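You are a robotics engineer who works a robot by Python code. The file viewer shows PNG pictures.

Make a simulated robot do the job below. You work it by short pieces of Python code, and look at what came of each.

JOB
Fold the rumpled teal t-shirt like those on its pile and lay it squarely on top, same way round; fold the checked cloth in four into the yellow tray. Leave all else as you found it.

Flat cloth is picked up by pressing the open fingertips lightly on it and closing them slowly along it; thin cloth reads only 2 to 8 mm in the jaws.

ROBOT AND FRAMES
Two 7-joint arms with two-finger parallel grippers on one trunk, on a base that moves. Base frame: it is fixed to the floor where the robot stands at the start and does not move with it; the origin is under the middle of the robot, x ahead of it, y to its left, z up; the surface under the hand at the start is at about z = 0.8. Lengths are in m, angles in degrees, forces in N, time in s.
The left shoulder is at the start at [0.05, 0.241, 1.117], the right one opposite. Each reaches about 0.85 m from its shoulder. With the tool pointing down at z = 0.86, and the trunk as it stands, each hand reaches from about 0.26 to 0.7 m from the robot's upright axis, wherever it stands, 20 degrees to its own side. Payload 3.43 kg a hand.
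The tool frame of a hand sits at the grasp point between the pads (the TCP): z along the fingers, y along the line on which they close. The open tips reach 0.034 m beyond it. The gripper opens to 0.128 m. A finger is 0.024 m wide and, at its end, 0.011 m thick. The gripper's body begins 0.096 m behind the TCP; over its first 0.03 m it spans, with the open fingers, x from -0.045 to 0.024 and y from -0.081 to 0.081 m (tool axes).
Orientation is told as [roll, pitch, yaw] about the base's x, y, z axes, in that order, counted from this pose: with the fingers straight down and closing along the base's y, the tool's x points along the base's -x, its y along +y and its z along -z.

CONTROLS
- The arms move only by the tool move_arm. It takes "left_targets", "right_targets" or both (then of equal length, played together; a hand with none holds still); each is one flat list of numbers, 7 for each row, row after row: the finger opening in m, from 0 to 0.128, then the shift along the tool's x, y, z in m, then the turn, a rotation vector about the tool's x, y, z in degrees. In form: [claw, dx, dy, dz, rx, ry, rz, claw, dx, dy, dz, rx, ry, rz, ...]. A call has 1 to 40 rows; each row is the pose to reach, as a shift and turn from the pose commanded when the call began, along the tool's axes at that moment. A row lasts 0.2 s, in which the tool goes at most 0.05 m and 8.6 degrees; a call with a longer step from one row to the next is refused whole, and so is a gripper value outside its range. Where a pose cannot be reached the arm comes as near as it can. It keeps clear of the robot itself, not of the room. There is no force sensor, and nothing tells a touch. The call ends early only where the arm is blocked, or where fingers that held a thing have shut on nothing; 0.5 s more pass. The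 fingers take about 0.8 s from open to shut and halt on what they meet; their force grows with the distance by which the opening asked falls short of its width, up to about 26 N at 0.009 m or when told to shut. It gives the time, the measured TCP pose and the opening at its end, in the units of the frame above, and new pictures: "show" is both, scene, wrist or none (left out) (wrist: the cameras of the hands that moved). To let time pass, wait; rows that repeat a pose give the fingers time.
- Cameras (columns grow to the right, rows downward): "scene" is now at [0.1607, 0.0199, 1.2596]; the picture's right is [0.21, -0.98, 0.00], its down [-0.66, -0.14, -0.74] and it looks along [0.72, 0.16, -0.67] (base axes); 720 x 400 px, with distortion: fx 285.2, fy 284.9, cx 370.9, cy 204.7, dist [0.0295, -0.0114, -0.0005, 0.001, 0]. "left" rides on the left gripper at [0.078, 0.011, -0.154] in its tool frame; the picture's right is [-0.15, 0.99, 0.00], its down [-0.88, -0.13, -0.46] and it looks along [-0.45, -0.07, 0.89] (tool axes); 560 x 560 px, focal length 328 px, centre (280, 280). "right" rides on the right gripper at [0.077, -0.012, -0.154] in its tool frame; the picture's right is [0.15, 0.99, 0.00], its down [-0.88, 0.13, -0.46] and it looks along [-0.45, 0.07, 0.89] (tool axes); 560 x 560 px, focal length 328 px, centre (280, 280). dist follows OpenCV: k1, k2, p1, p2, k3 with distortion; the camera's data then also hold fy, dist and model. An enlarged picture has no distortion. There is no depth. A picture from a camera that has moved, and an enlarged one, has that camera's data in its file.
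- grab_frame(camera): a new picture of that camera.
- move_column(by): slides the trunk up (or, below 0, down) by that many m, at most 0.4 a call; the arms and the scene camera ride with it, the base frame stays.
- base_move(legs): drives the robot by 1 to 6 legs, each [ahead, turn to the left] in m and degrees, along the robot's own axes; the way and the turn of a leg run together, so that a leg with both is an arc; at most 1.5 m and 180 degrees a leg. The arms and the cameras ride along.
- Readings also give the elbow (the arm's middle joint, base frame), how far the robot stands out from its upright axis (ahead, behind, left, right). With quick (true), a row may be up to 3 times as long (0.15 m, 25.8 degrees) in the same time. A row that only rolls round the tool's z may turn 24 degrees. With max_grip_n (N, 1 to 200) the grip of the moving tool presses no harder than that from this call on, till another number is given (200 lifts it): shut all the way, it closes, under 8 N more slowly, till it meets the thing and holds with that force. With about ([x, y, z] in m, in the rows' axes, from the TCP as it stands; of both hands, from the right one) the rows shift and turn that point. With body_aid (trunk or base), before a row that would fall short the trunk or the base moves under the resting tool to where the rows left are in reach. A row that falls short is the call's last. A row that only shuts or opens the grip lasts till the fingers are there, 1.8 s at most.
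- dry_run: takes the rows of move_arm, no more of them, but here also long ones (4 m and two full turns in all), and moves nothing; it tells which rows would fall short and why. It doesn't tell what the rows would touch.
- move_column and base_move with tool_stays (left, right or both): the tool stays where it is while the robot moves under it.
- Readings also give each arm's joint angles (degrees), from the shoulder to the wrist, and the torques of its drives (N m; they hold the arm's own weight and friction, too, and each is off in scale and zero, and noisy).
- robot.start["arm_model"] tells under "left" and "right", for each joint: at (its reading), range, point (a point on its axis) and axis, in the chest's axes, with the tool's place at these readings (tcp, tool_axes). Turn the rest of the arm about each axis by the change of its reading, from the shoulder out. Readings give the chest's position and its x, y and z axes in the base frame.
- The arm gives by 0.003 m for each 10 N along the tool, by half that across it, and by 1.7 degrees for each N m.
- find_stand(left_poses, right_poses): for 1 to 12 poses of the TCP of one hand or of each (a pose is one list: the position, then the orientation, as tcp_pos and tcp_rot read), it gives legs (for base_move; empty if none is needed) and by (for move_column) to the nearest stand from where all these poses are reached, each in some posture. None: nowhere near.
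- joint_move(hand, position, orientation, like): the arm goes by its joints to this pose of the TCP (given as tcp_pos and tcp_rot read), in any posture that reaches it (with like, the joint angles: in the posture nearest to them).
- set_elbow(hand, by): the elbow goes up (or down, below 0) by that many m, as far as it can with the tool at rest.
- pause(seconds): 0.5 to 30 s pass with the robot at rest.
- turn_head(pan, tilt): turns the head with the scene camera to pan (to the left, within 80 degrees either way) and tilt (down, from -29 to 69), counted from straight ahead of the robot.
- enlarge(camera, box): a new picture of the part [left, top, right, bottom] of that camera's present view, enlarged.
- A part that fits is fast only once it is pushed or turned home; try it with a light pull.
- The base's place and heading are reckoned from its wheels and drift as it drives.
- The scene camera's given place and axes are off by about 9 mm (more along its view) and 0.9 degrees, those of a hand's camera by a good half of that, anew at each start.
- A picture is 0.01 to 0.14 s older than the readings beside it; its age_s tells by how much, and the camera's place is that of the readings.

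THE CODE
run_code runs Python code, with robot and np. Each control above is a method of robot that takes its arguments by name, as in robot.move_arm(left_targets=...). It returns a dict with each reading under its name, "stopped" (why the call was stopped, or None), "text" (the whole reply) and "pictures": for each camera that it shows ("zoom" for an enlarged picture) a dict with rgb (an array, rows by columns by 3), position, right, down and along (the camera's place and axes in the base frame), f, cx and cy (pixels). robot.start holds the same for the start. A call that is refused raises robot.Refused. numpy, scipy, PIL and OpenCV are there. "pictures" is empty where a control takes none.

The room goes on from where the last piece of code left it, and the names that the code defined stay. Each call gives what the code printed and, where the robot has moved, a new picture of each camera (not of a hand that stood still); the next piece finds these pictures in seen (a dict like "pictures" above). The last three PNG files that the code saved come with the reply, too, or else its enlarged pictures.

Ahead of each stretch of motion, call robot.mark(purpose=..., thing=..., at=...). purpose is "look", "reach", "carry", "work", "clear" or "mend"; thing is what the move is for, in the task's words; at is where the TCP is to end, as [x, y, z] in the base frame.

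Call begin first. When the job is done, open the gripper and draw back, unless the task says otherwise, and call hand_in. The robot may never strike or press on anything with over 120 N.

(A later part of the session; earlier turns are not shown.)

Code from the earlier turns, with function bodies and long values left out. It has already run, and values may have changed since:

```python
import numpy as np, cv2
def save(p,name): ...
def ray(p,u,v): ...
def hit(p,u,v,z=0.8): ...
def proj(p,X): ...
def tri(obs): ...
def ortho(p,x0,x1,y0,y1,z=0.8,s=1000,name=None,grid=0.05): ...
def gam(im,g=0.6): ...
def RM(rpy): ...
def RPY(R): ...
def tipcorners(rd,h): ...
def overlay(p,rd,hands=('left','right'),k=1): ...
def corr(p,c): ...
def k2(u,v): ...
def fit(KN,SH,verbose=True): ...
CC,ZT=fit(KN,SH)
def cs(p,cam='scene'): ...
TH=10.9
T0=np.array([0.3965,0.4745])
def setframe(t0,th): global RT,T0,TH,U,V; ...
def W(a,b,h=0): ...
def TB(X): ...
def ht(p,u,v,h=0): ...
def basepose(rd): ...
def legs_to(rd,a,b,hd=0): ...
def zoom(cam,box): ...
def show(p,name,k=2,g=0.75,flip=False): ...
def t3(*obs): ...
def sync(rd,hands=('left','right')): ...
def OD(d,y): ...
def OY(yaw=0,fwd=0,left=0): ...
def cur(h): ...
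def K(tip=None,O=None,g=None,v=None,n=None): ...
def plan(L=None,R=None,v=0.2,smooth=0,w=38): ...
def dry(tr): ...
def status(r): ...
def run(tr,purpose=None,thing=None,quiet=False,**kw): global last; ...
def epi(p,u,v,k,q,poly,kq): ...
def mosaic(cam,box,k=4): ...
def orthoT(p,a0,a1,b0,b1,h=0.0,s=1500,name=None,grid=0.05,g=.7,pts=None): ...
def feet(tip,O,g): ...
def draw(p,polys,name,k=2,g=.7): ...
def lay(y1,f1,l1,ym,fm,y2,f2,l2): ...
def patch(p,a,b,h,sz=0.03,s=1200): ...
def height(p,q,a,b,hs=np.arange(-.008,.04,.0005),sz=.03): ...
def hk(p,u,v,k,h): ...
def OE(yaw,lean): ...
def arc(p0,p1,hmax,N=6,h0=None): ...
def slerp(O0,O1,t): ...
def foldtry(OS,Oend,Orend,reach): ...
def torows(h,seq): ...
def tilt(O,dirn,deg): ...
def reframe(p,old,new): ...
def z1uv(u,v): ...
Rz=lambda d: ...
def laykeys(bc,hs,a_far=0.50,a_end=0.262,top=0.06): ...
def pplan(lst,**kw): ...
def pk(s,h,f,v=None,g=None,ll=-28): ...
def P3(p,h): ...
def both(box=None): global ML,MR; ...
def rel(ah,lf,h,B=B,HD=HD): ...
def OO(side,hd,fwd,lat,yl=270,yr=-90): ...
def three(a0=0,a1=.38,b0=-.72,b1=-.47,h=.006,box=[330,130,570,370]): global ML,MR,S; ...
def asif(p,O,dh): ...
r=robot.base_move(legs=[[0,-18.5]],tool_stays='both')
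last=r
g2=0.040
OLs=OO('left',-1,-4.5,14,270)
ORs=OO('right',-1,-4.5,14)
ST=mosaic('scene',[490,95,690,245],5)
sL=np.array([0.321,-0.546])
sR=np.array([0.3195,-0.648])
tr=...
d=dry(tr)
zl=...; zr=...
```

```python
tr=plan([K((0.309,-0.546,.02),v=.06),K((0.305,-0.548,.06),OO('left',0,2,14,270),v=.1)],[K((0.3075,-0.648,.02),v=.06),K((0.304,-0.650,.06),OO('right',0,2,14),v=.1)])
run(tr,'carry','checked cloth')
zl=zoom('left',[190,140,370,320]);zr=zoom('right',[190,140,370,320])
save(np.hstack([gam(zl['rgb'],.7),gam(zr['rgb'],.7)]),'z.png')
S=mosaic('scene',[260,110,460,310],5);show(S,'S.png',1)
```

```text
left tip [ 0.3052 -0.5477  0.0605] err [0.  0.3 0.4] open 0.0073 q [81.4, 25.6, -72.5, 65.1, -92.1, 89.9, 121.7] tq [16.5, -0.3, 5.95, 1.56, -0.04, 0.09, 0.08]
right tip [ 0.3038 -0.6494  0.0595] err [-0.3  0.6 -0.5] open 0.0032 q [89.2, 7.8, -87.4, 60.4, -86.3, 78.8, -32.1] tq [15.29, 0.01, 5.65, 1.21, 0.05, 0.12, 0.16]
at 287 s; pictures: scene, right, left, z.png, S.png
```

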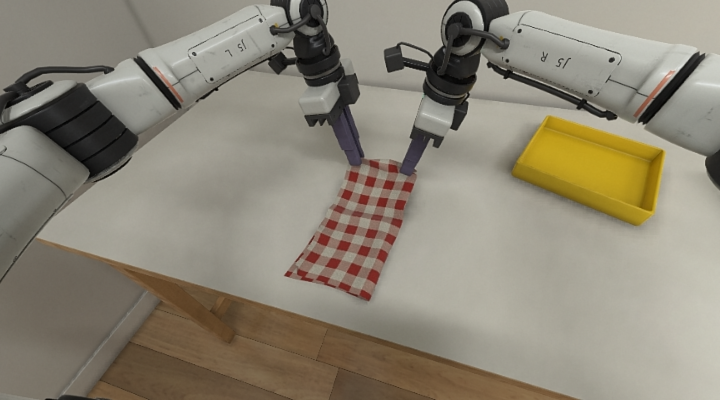

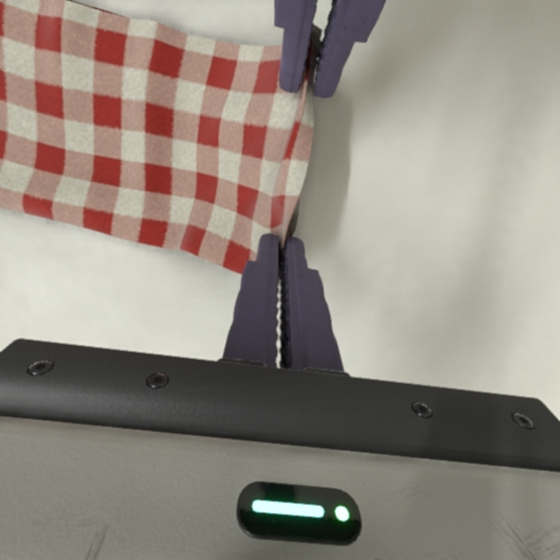

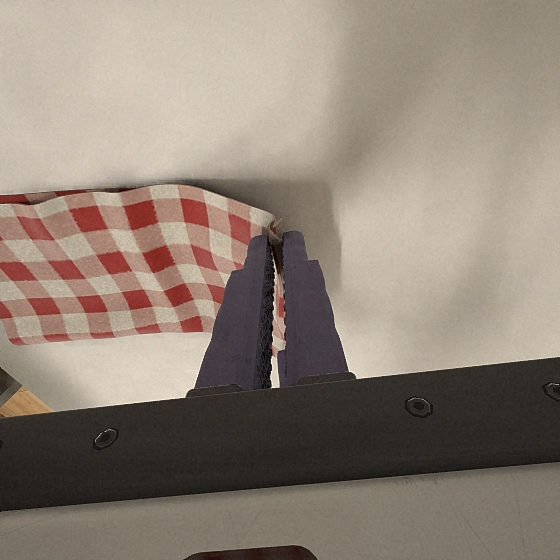

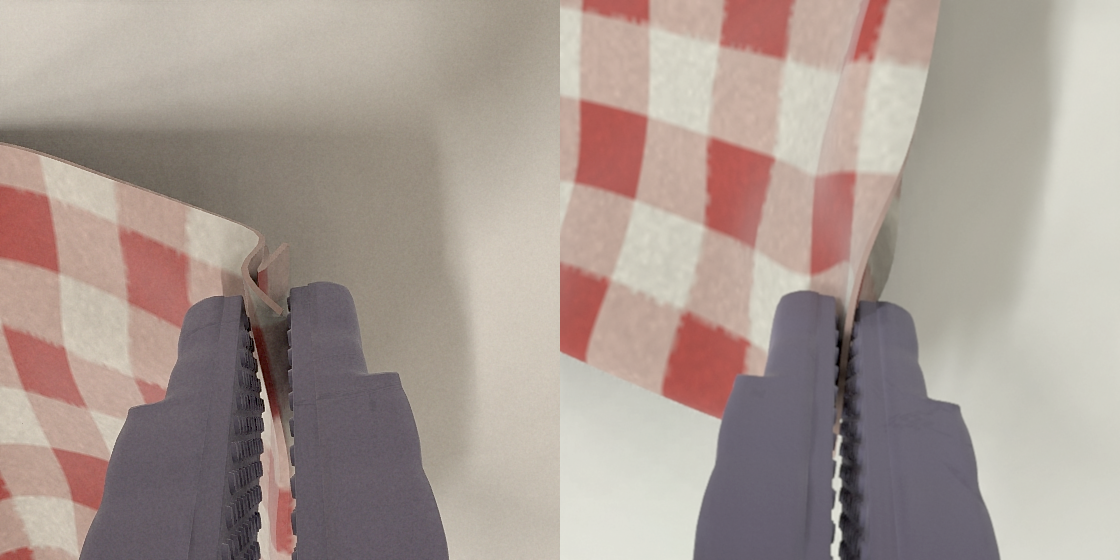

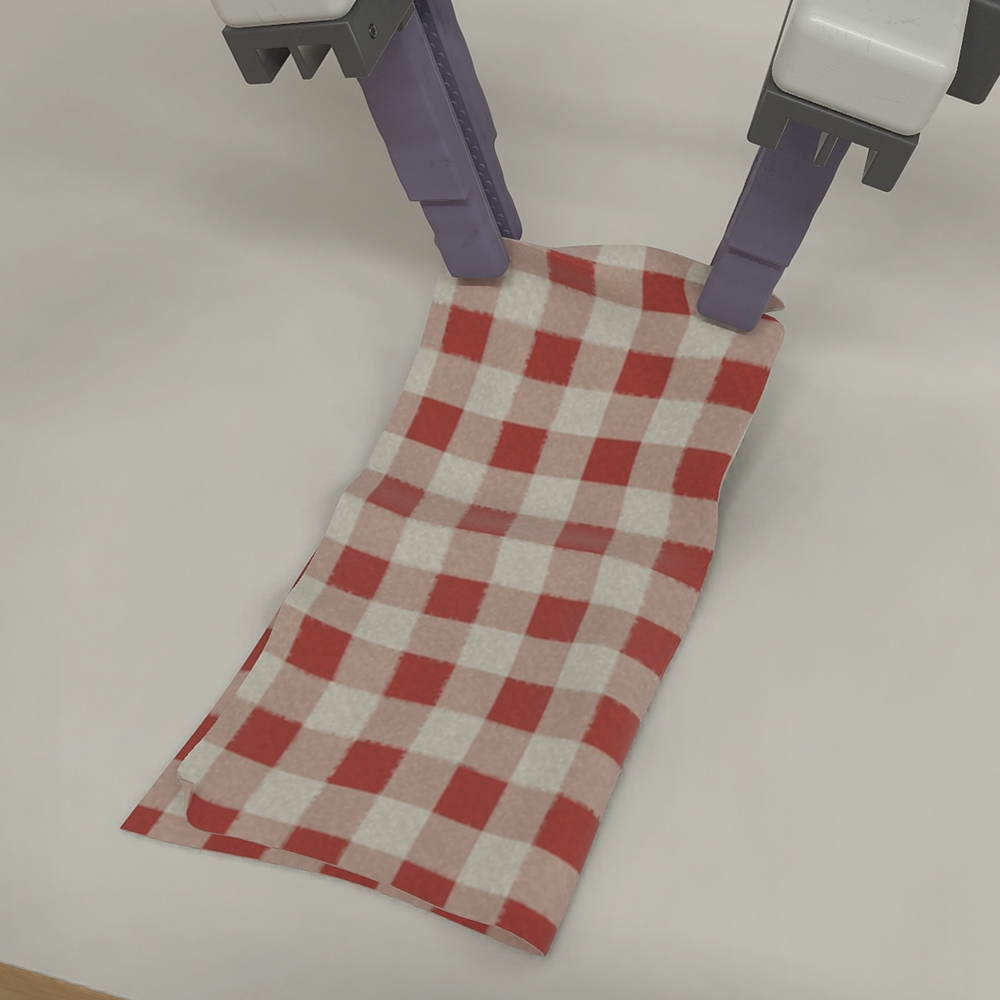

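```python
x,y,h=basepose(last);B=TB([x,y,ZT])[:2];HD=h-TH;print(B,HD)
HW=0.051
def pair(c,hd,fwd,lat=14,hw=None,**kw):
    hw=hw or HW;n=np.array([-np.sin(np.radians(hd)),np.cos(np.radians(hd)),0]);c=np.array(c,float)
    return K(c+n*hw,OO('left',hd,fwd,lat,270),**kw),K(c-n*hw,OO('right',hd,fwd,lat),**kw)
def pl2(ks,**kw): return plan([k[0] for k in ks],[k[1] for k in ks],**kw)
ks=[pair((0.305,-0.60,.15),0,16),pair((0.33,-0.612,.26),2,33),pair(rel(.655,.025,.335,B,HD),5,46),pair(rel(.675,0,.345,B,HD),HD,49,v=.08)]
tr=pl2(ks,v=.17,smooth=2);d=dry(tr)
if 'every row' in d['text']:
    r=run(tr,'carry','checked cloth')
    if not r['stopped']:
        show(cs(robot.grab_frame(camera='scene')['pictures']['scene']),'S.png',2)
```

```text
[-0.2633 -0.7392] 6.0688076470620675
rows 13 | every row is in reach
left tip [ 0.4026 -0.6175  0.3452] err [ 0.  -0.4  0.3] open 0.0044 q [100.5, 21.7, -67.5, 80.7, -117.0, 78.6, 140.7] tq [15.32, 0.56, 6.59, 0.78, -0.72, -0.69, 0.11]
right tip [ 0.4138 -0.7186  0.3449] err [ 0.4 -0.  -0.1] open 0.0032 q [110.5, 25.3, -83.2, 81.6, -106.8, 69.3, -34.9] tq [13.74, -0.22, 5.61, -0.97, -0.53, -0.34, 0.04]
at 291 s; pictures: scene, right, left, S.png
```

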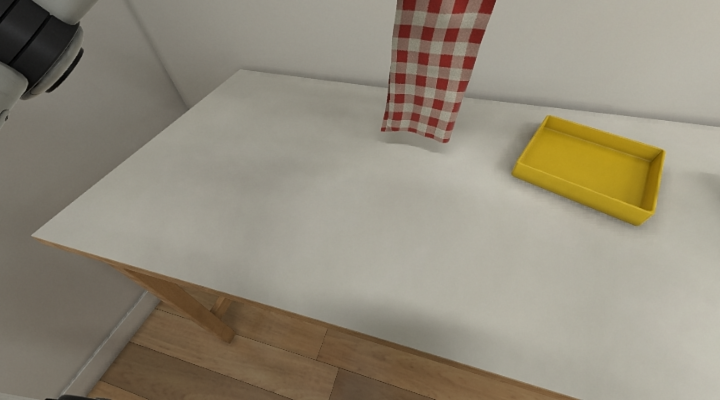

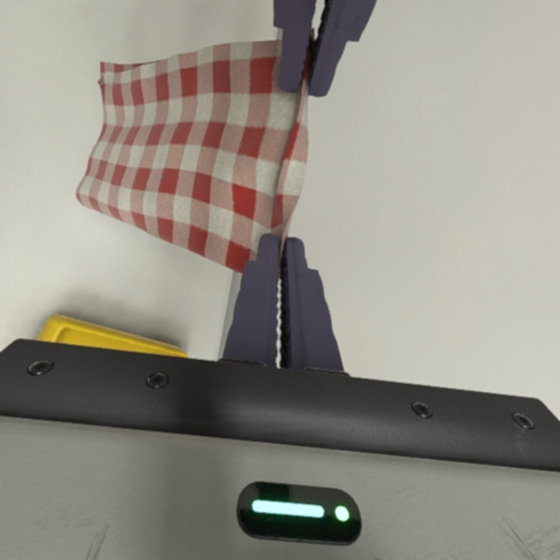

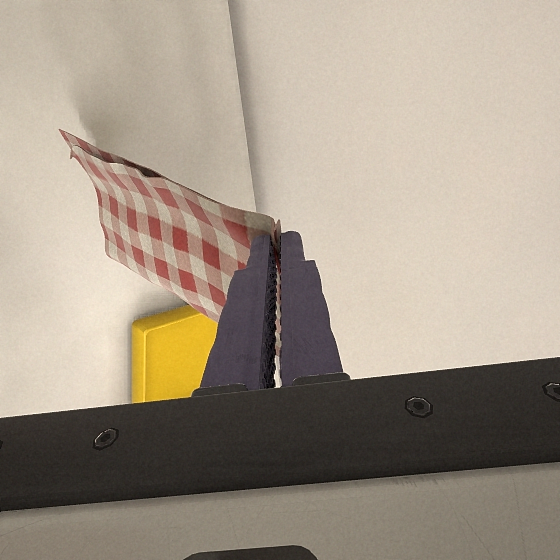

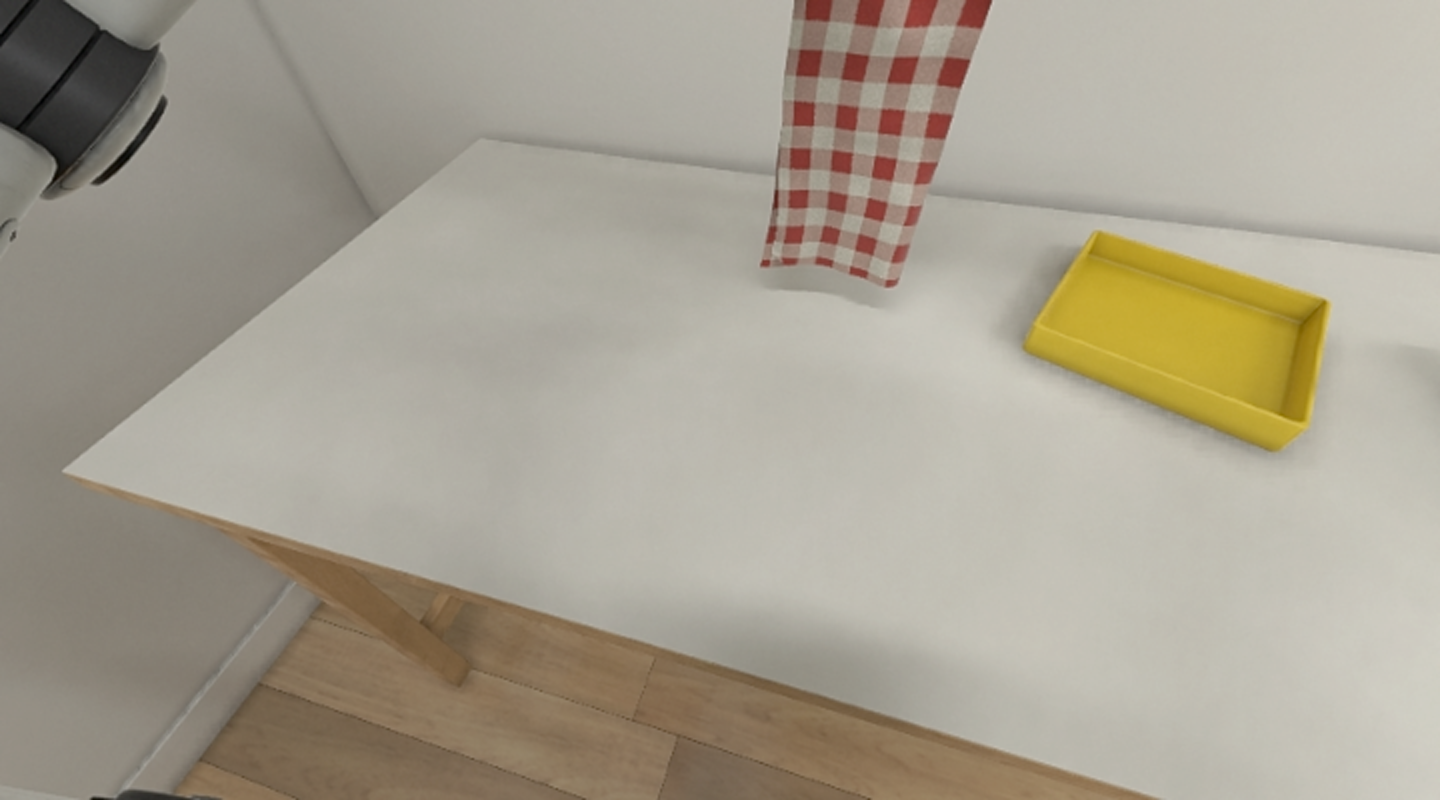

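```python
ps=cs(seen['scene']);pl=cs(seen['left'],'left');pr=cs(seen['right'],'right')
e1=t3((ps,760,266,2),(pl,59,129,1),(pr,100,62,1));e2=t3((ps,897,288,2),(pr,77,197,1),(pl,106,256,1));print(e1,e2)
if min(e1[0][2],e2[0][2])>0.052:
    robot.mark(purpose='carry',thing='checked cloth',at=[round(float(v),4) for v in W(*rel(.65,-.056,.366,B,-21))])
    r=robot.base_move(legs=[[0,-27.5]]);last=r;print(r['stopped'],basepose(r));sync(r);status(r)
    x,y,h=basepose(last);B=TB([x,y,ZT])[:2];HD=h-TH;print(B,HD)
    ST=mosaic('scene',[320,40,560,220],4);show(ST,'S.png',1)
    ML=cs(robot.grab_frame(camera='left')['pictures']['left'],'left');MR=cs(robot.grab_frame(camera='right')['pictures']['right'],'right')
    save(np.hstack([orthoT(p,0.28,0.68,-1.22,-0.82,0.038,1300,None,0.05) for p in(ST,ML,MR)]),'o.png')
```

```text
(array([ 0.4088, -0.5696,  0.0604]), np.float64(0.0027)) (array([ 0.4003, -0.716 ,  0.0637]), np.float64(0.0049))
None [  0.3202  -0.292  -11.1   ]
left tip [ 0.384  -0.9347  0.3447] err [0. 0. 0.] open 0.0044 q [100.4, 21.9, -67.4, 80.9, -117.0, 78.6, 140.8] tq [16.29, -0.55, 6.11, 0.73, -0.84, -0.43, 0.13]
right tip [ 0.3475 -1.0299  0.3448] err [0. 0. 0.] open 0.0032 q [110.5, 25.2, -83.2, 81.7, -106.9, 69.3, -34.8] tq [13.66, -0.22, 6.01, -0.37, -0.48, -0.45, 0.07]
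[-0.2646 -0.733 ] -21.031192352937932
at 294 s; pictures: scene, right, left, S.png, o.png
```

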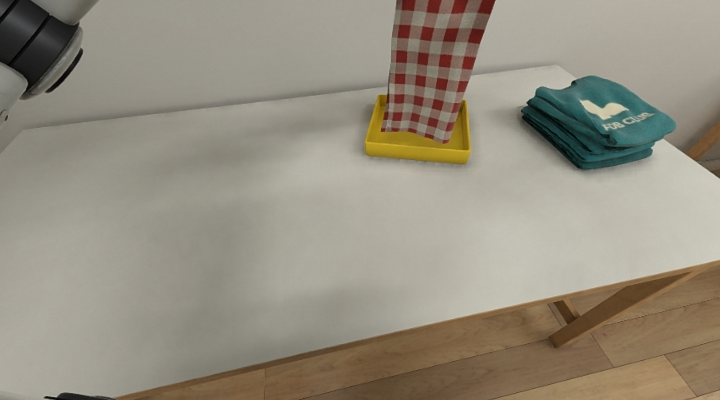

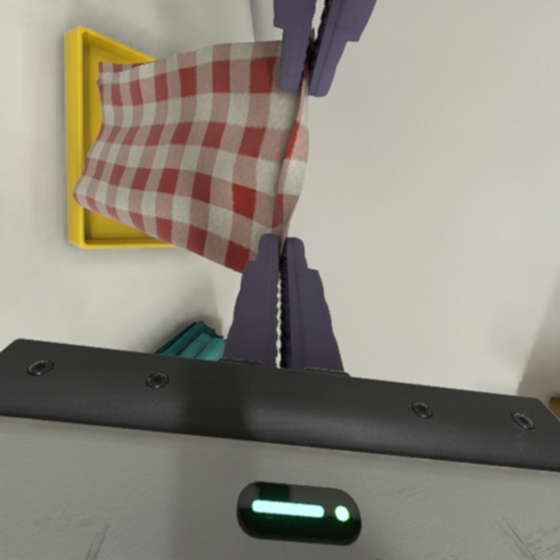

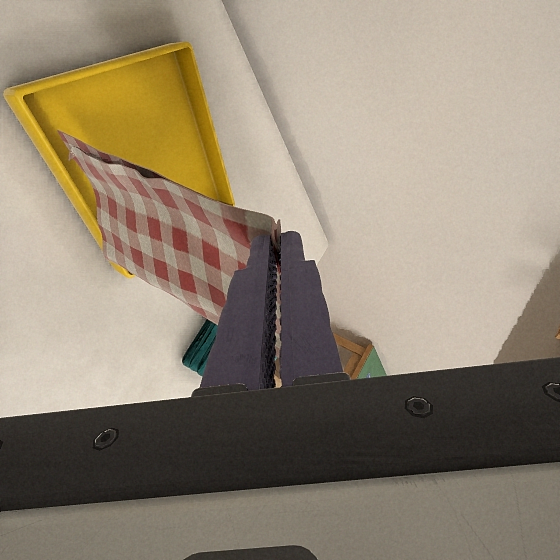

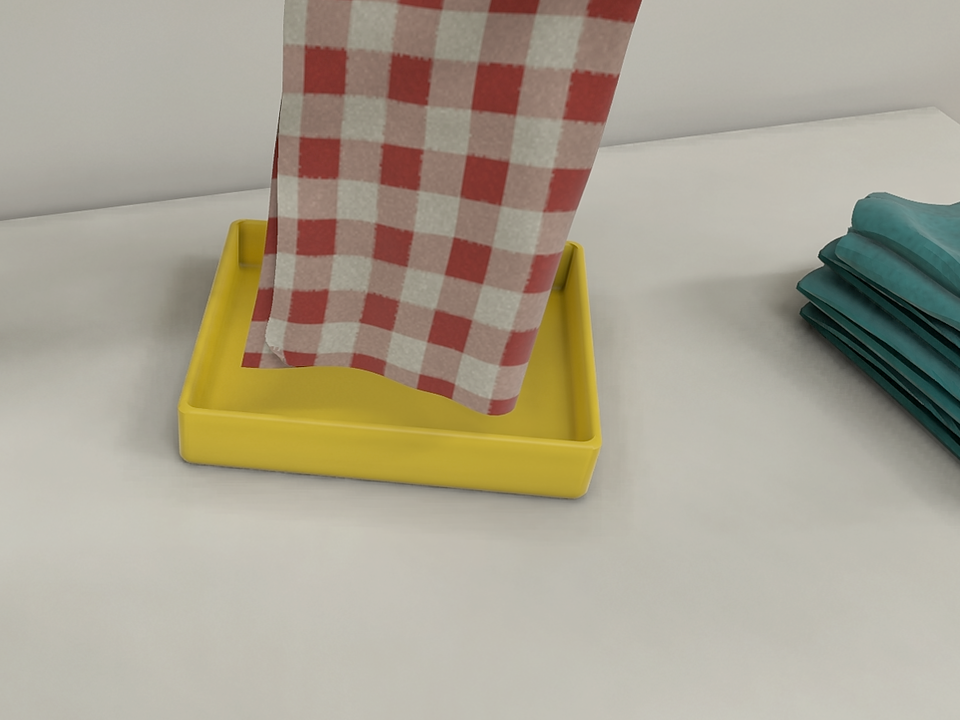

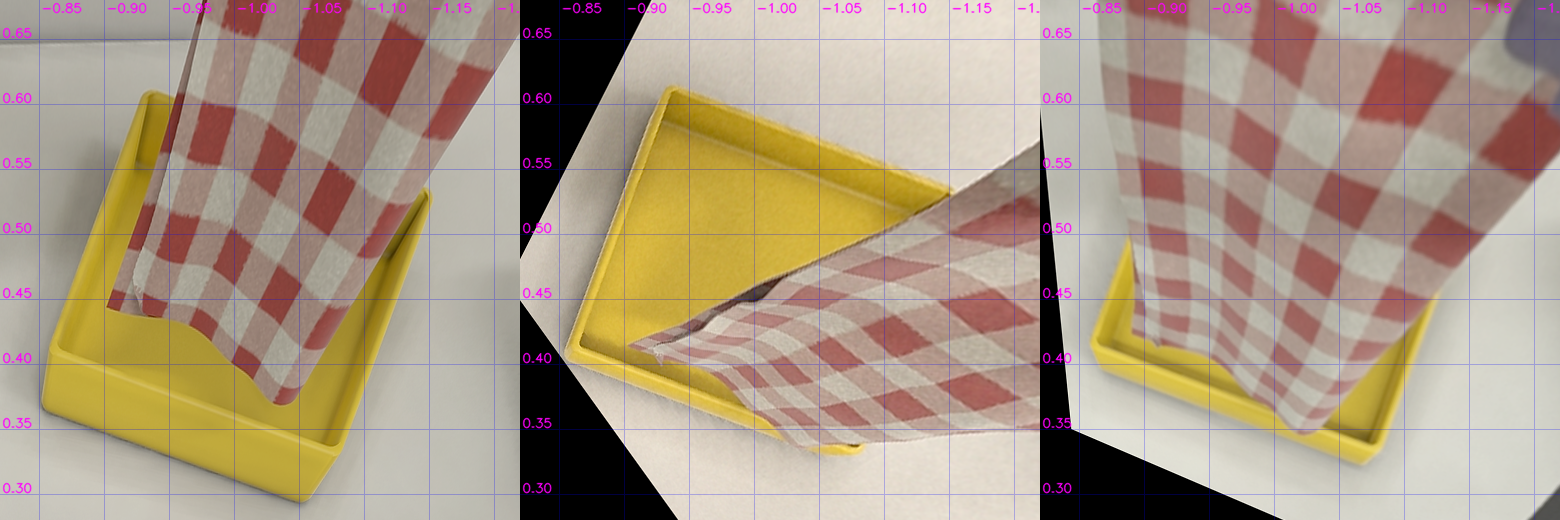

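```python
TABLE=(T0.copy(),TH)
setframe(W(0.4685,-1.006)[:2],TH-20.5)
x,y,h=basepose(last);B=TB([x,y,ZT])[:2];HD=h-TH;print(B,HD,cur('left')[0],cur('right')[0])
ML=mosaic('left',[0,20,260,290],3);MR=mosaic('right',[40,10,260,270],3)
save(np.hstack([gam(ML['rgb'],.7)[:780],gam(MR['rgb'],.7)]),'z.png')
box=[np.array([[-.1035,.113,.038],[.1035,.113,.038],[.1035,-.113,.038],[-.1035,-.113,.038]])]
save(np.hstack([orthoT(p,-.14,.14,-.14,.14,0.038,1900,None,0.05,pts=box) for p in(ST,ML,MR)]),'o.png')
ps=cs(seen['scene']);pl=cs(seen['left'],'left');pr=cs(seen['right'],'right')
print(t3((ST,242,367,1),(pl,57,129,1),(pr,99,62,1)),t3((ST,503,414,1),(pr,74,197,1),(pl,104,256,1)))
```

```text
[-0.7823 -0.0011] -0.5311923529379321 [-0.1041  0.0372  0.3447] [-0.1049 -0.0647  0.3448]
(array([-0.0938,  0.0833,  0.0632]), np.float64(0.0013)) (array([-0.1197, -0.0581,  0.0652]), np.float64(0.0027))
at 294 s; pictures: z.png, o.png
```

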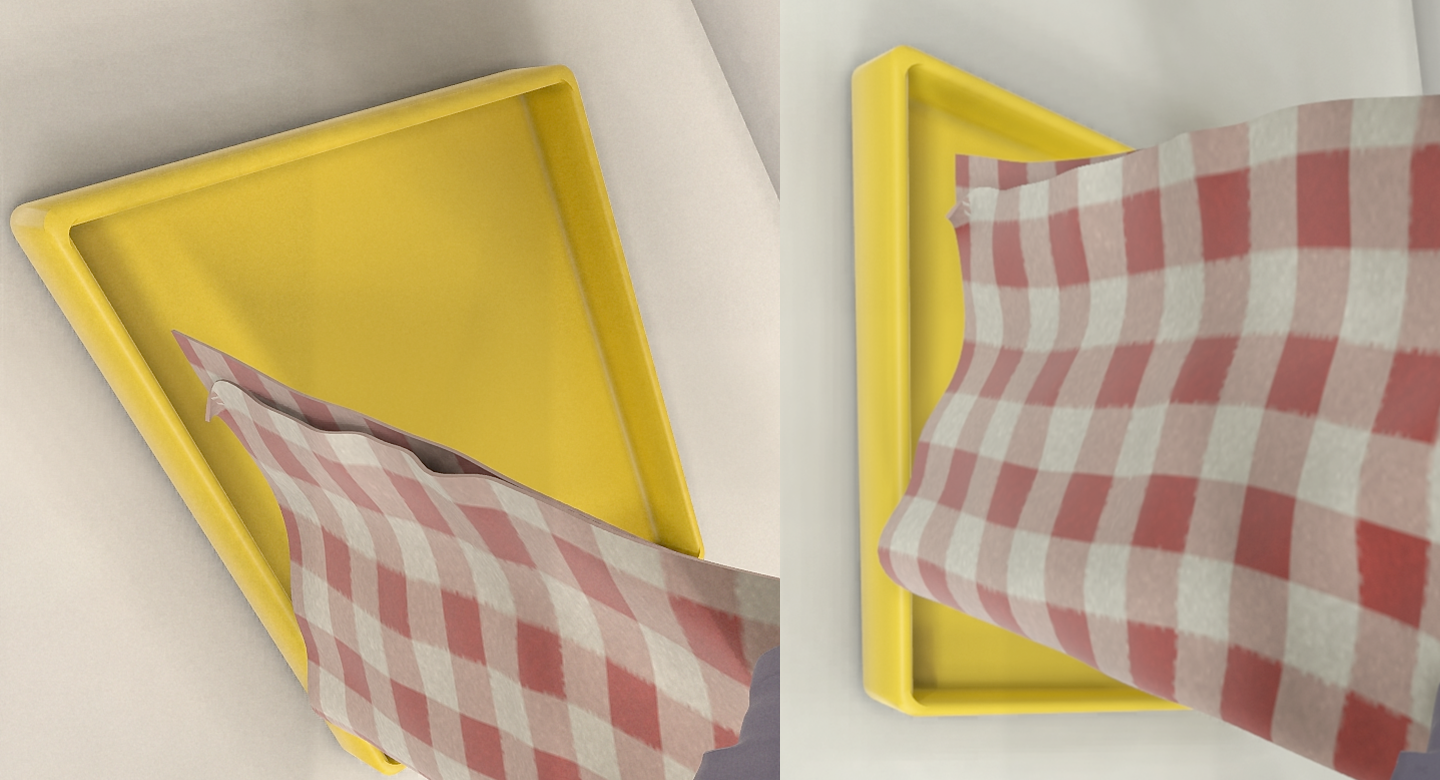

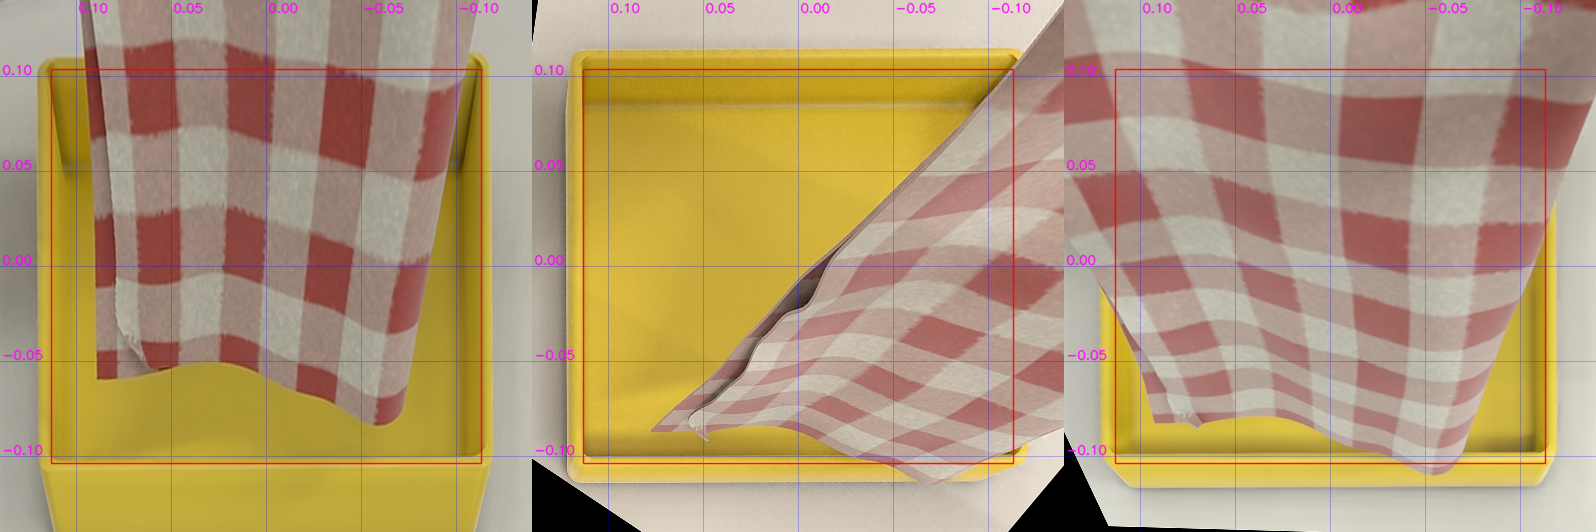

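```python
ks=[pair((-0.088,-0.015,.336),1,49,v=.06),pair((-0.080,-0.016,.315),2.5,49,v=.08),pair((-0.076,-0.016,.293),3,49,v=.08),pair((-0.052,-0.015,.281),3,50,v=.09),pair((-0.016,-0.0135,.257),3,51),pair((0.018,-0.012,.227),3,52),pair((0.040,-0.010,.197),3,53,v=.1)]
tr=pl2(ks,v=.12,smooth=0)
ks2=ks+[pair((0.06,-0.008,.155),3,55),pair((0.05,-0.006,.125),2,52),pair((0.01,-0.003,.10),0,42),pair((-0.03,0,.06),-2,30),pair((-0.045,0.002,.025),-2,22)]
d=dry(pl2(ks2,v=.15))
def tray(h=.012,k=4):
    global S,ML,MR
    S=mosaic('scene',[345,70,495,180],6);show(S,'S.png',1)
    ML=cs(robot.grab_frame(camera='left')['pictures']['left'],'left');MR=cs(robot.grab_frame(camera='right')['pictures']['right'],'right')
    box=[np.array([[-.101,.114,0],[.107,.114,0],[.107,-.112,0],[-.101,-.112,0]])]
    save(np.hstack([orthoT(p,-.14,.14,-.14,.14,h,1900,None,0.05,pts=box) for p in(S,ML,MR)]),'o.png')
if 'every row' in d['text']:
    run(tr,'carry','checked cloth');tray()
```

```text
rows 24 | every row is in reach
left tip [0.0372 0.0409 0.1964] err [-0.2 -0.1 -0.5] open 0.0044 q [87.0, 9.1, -73.3, 48.6, -128.2, 51.2, 131.0] tq [18.35, 0.07, 4.84, 2.72, -0.62, -0.84, 0.09]
right tip [ 0.042  -0.0604  0.1967] err [-0.7  0.5 -0.3] open 0.0032 q [91.9, 10.1, -85.1, 44.0, -108.4, 42.5, -59.9] tq [17.69, 0.0, 4.44, 1.41, -0.33, -0.62, 0.16]
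at 298 s; pictures: scene, right, left, S.png, o.png
```

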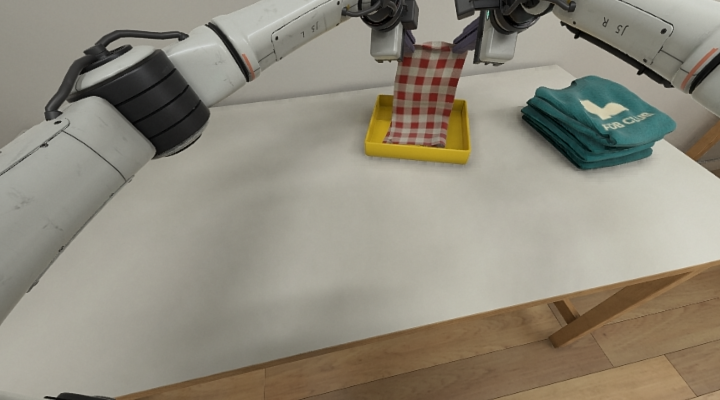

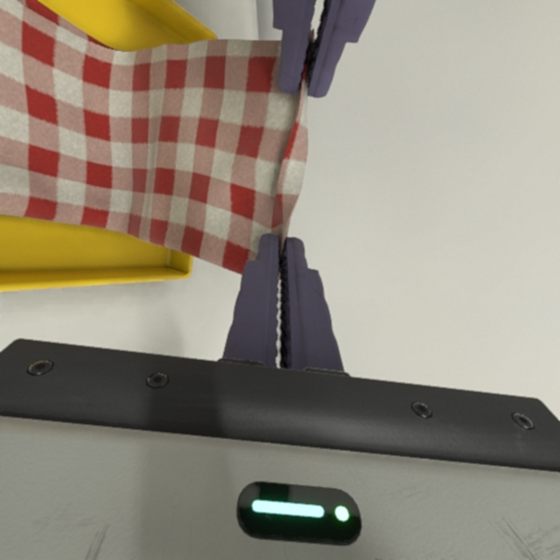

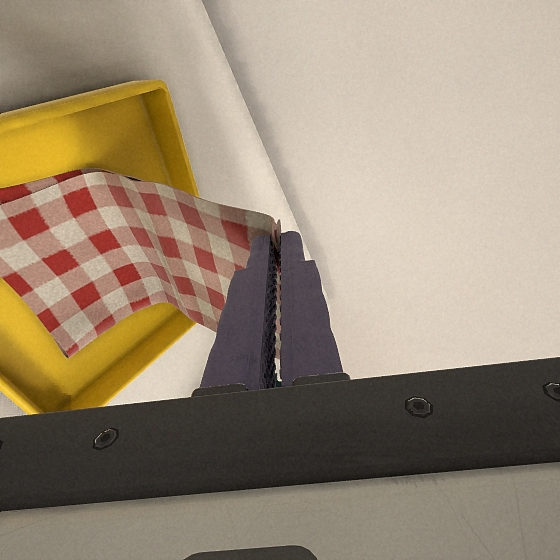

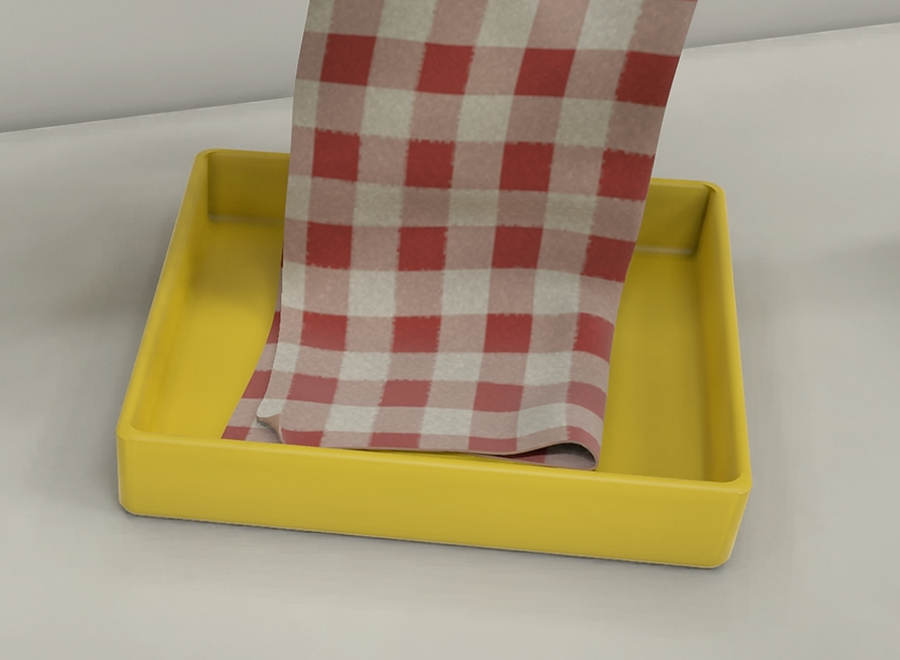

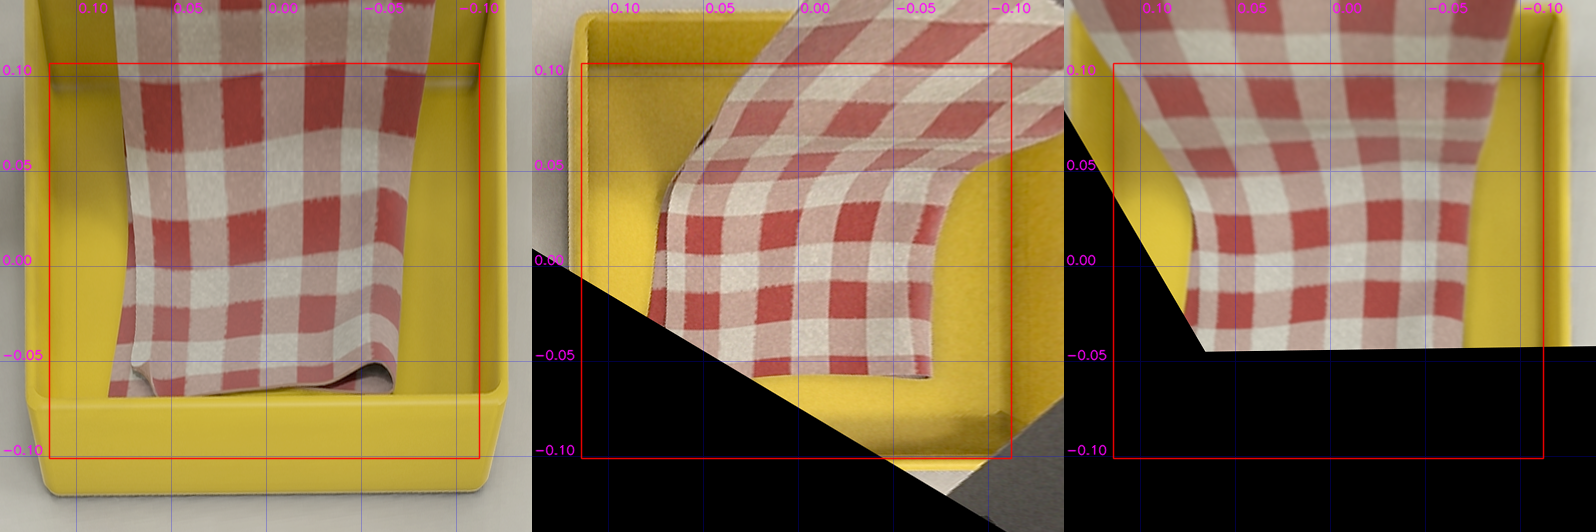

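```python
ks=[pair((0.048,-0.008,.168),3,53),pair((0.037,-0.006,.140),2,50),pair((0.010,-0.003,.113),1,43),pair((-0.013,0.0,.080),0,35),pair((-0.024,0.002,.048),-1,28,v=.08)]
tr=pl2(ks,v=.11,smooth=1);d=dry(tr)
if 'every row' in d['text']:
    run(tr,'work','checked cloth');tray()
```

```text
rows 11 | every row is in reach
left tip [-0.0231  0.0527  0.0485] err [-0.1 -0.3  0.4] open 0.0042 q [80.5, 5.0, -69.5, 34.0, -110.6, 61.5, 112.3] tq [18.07, -0.22, 3.59, 3.45, -0.17, -0.46, 0.14]
right tip [-0.0252 -0.0485  0.048 ] err [-0.2  0.5 -0. ] open 0.0032 q [84.9, 0.8, -84.0, 29.2, -98.0, 57.5, -64.7] tq [17.33, -0.81, 2.9, 1.88, -0.12, -0.39, 0.12]
at 300 s; pictures: scene, right, left, S.png, o.png
```

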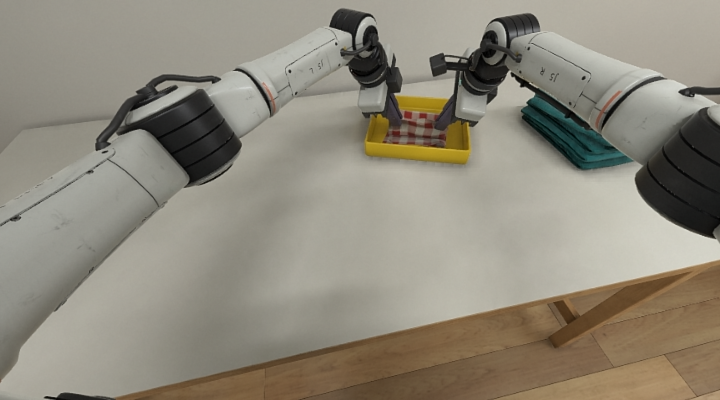

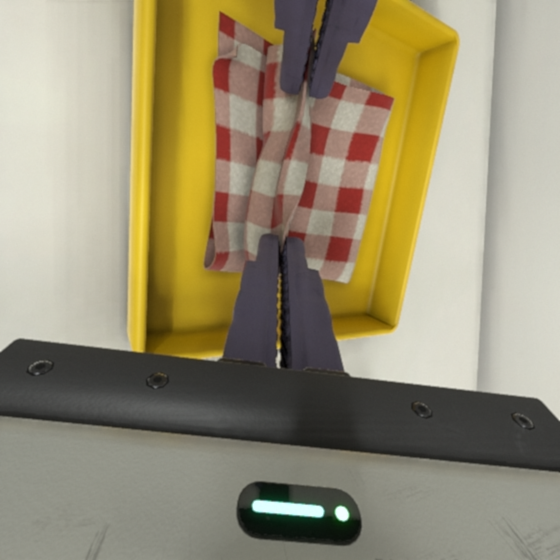

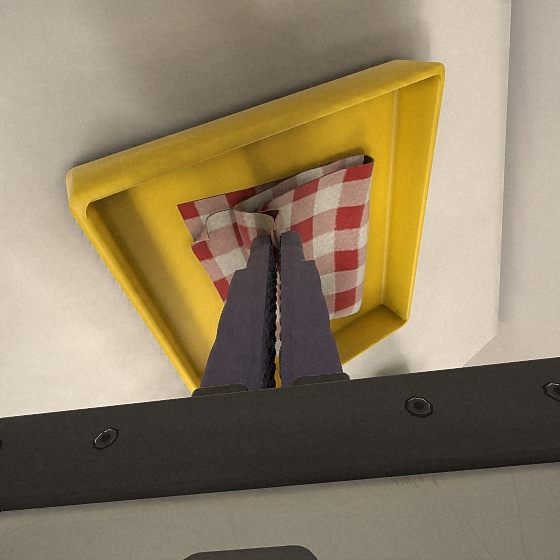

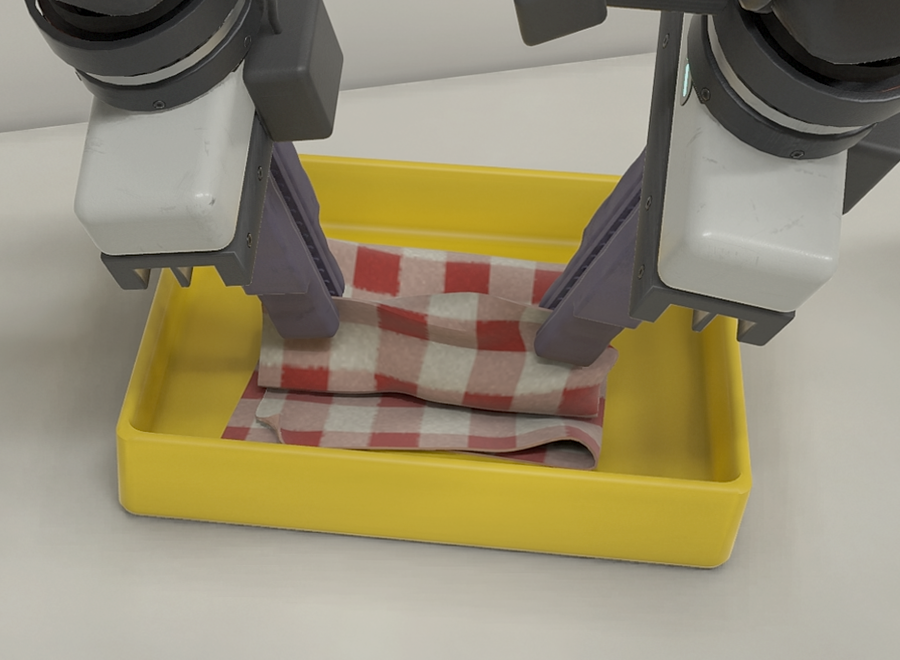

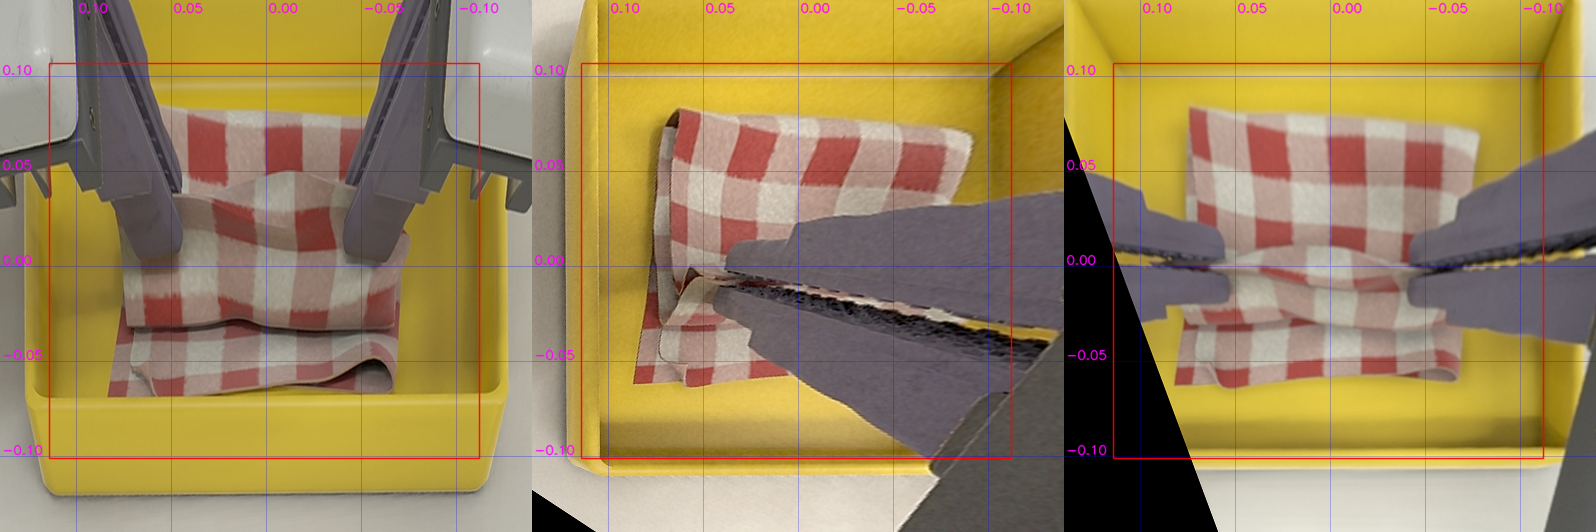

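```python
ML=mosaic('left',[160,130,400,340],4);MR=mosaic('right',[180,0,420,300],4)
show(ML,'z0.png',1);show(MR,'z.png',1)
save(np.hstack([orthoT(p,-.1,.12,-.1,.1,0.02,3500,None,0.02) for p in(ML,MR)]),'o.png')
```

```text
at 300 s; pictures: z0.png, z.png, o.png
```

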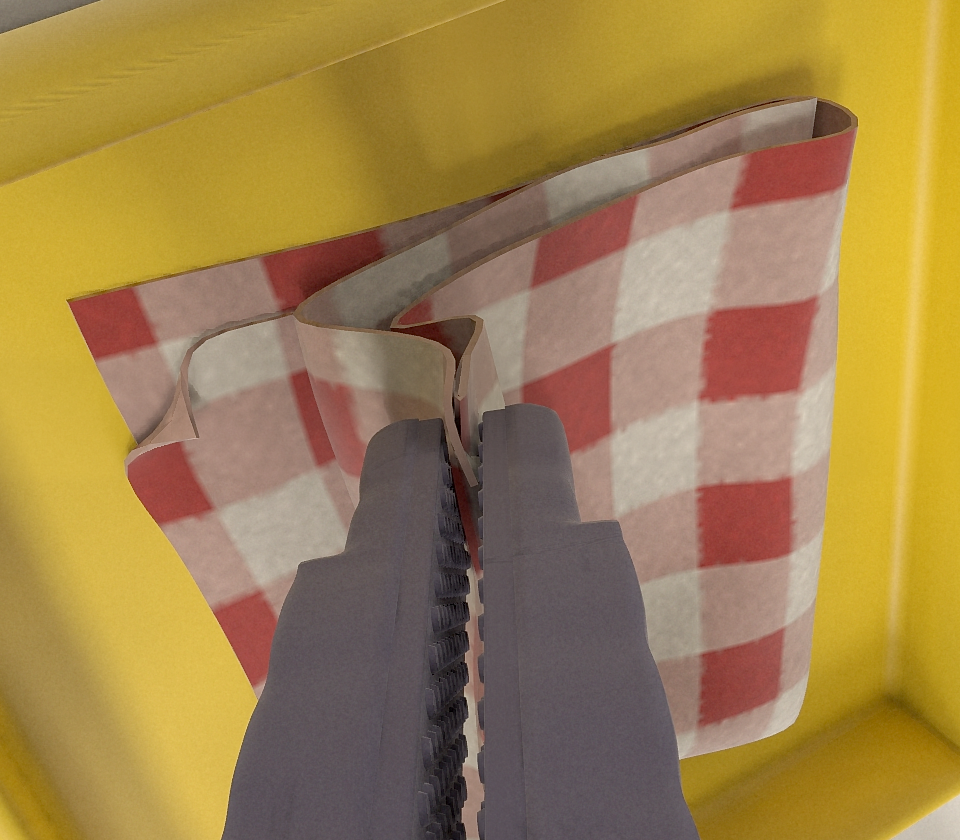

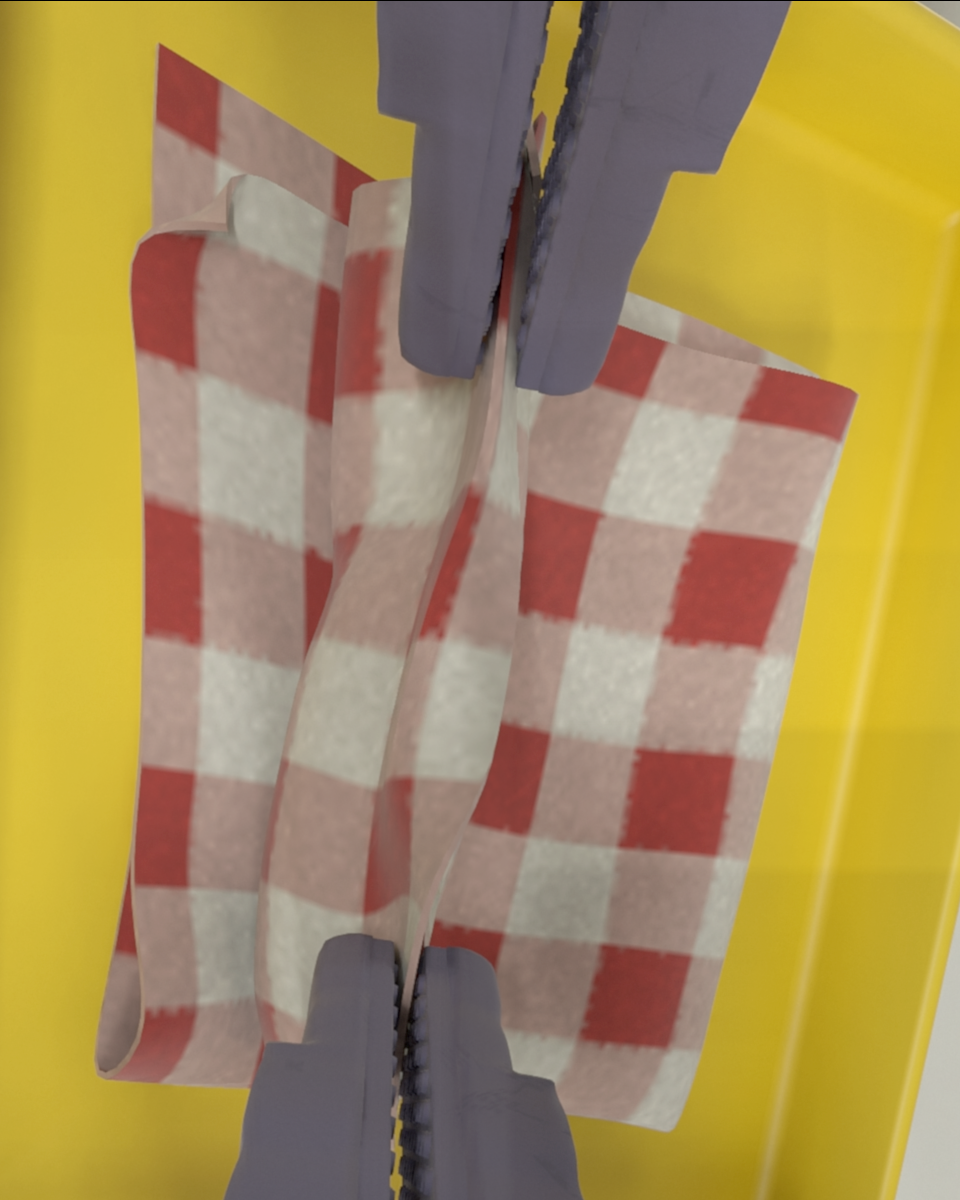

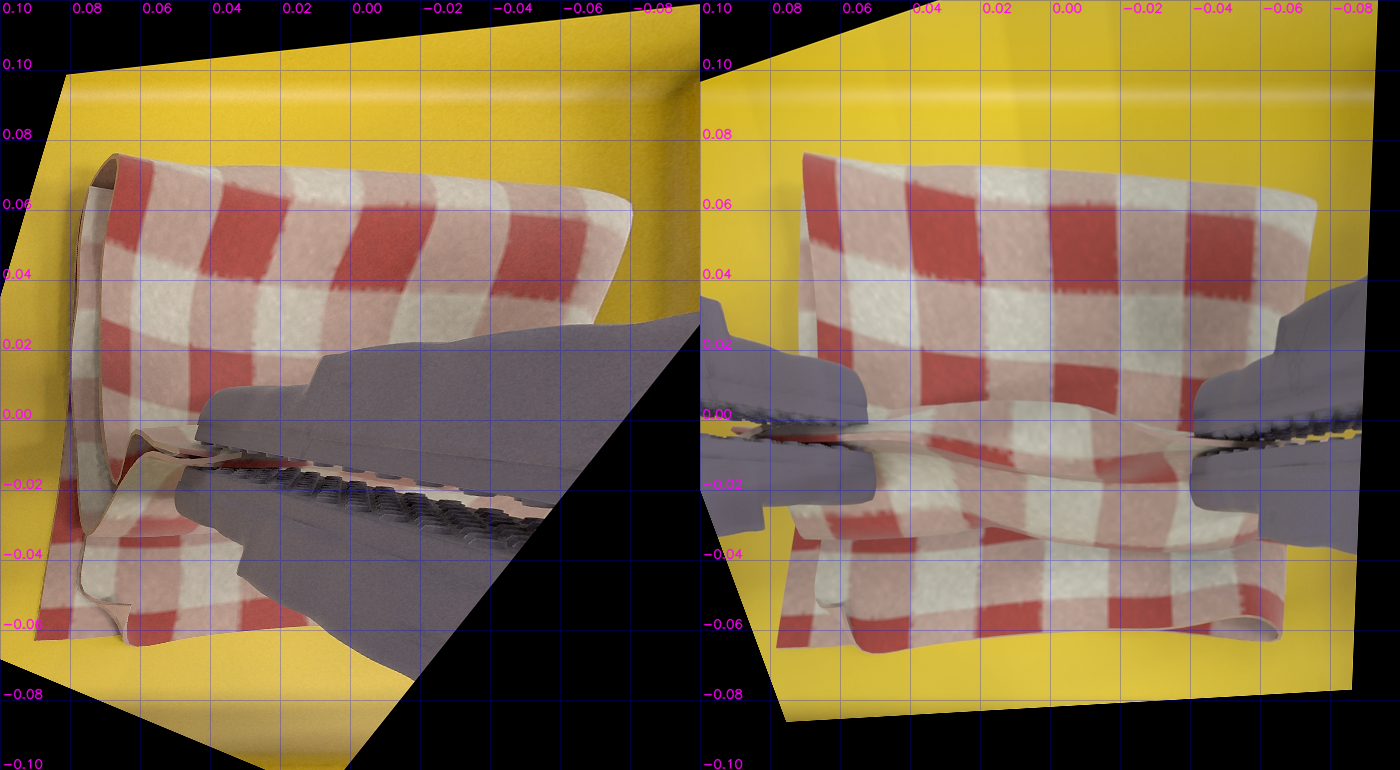

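```python
ks=[pair((-0.017,0.001,.088),0,35),pair((0.007,-0.002,.127),1,44),pair((0.042,-0.005,.154),4,52),pair((0.070,-0.007,.152),5.5,56,v=.09),pair((0.060,-0.006,.120),5,53,v=.09),pair((0.032,-0.003,.093),3.5,45),pair((0.006,0.0,.070),2,37,v=.09)]
tr=pl2(ks,v=.12,smooth=0);d=dry(tr)
def close_look(h=.02):
    global ML,MR,S
    S=mosaic('scene',[345,70,495,180],6);show(S,'S.png',1)
    ML=mosaic('left',[100,100,420,380],3);MR=mosaic('right',[120,0,440,320],3)
    save(np.hstack([gam(ML['rgb'],.7),gam(MR['rgb'],.7)[:840]]),'z.png')
    save(np.hstack([orthoT(p,-.11,.12,-.11,.11,h,3300,None,0.02) for p in(ML,MR)]),'o.png')
if 'every row' in d['text']:
    run(tr,'mend','checked cloth');close_look()
```

```text
rows 14 | every row is in reach
left tip [0.0043 0.0502 0.0704] err [ 0.  -0.7  0.4] open 0.0042 q [79.8, 6.6, -70.6, 39.8, -118.8, 54.9, 120.9] tq [18.72, -0.93, 4.04, 2.94, -0.38, -0.5, 0.13]
right tip [ 0.0077 -0.0512  0.0698] err [-0.2 -0.3 -0.3] open 0.0032 q [84.7, 2.7, -84.1, 31.0, -100.3, 49.0, -68.1] tq [17.01, -0.93, 3.5, 1.39, 0.01, -0.43, 0.06]
at 304 s; pictures: scene, right, left, S.png, z.png, o.png
```

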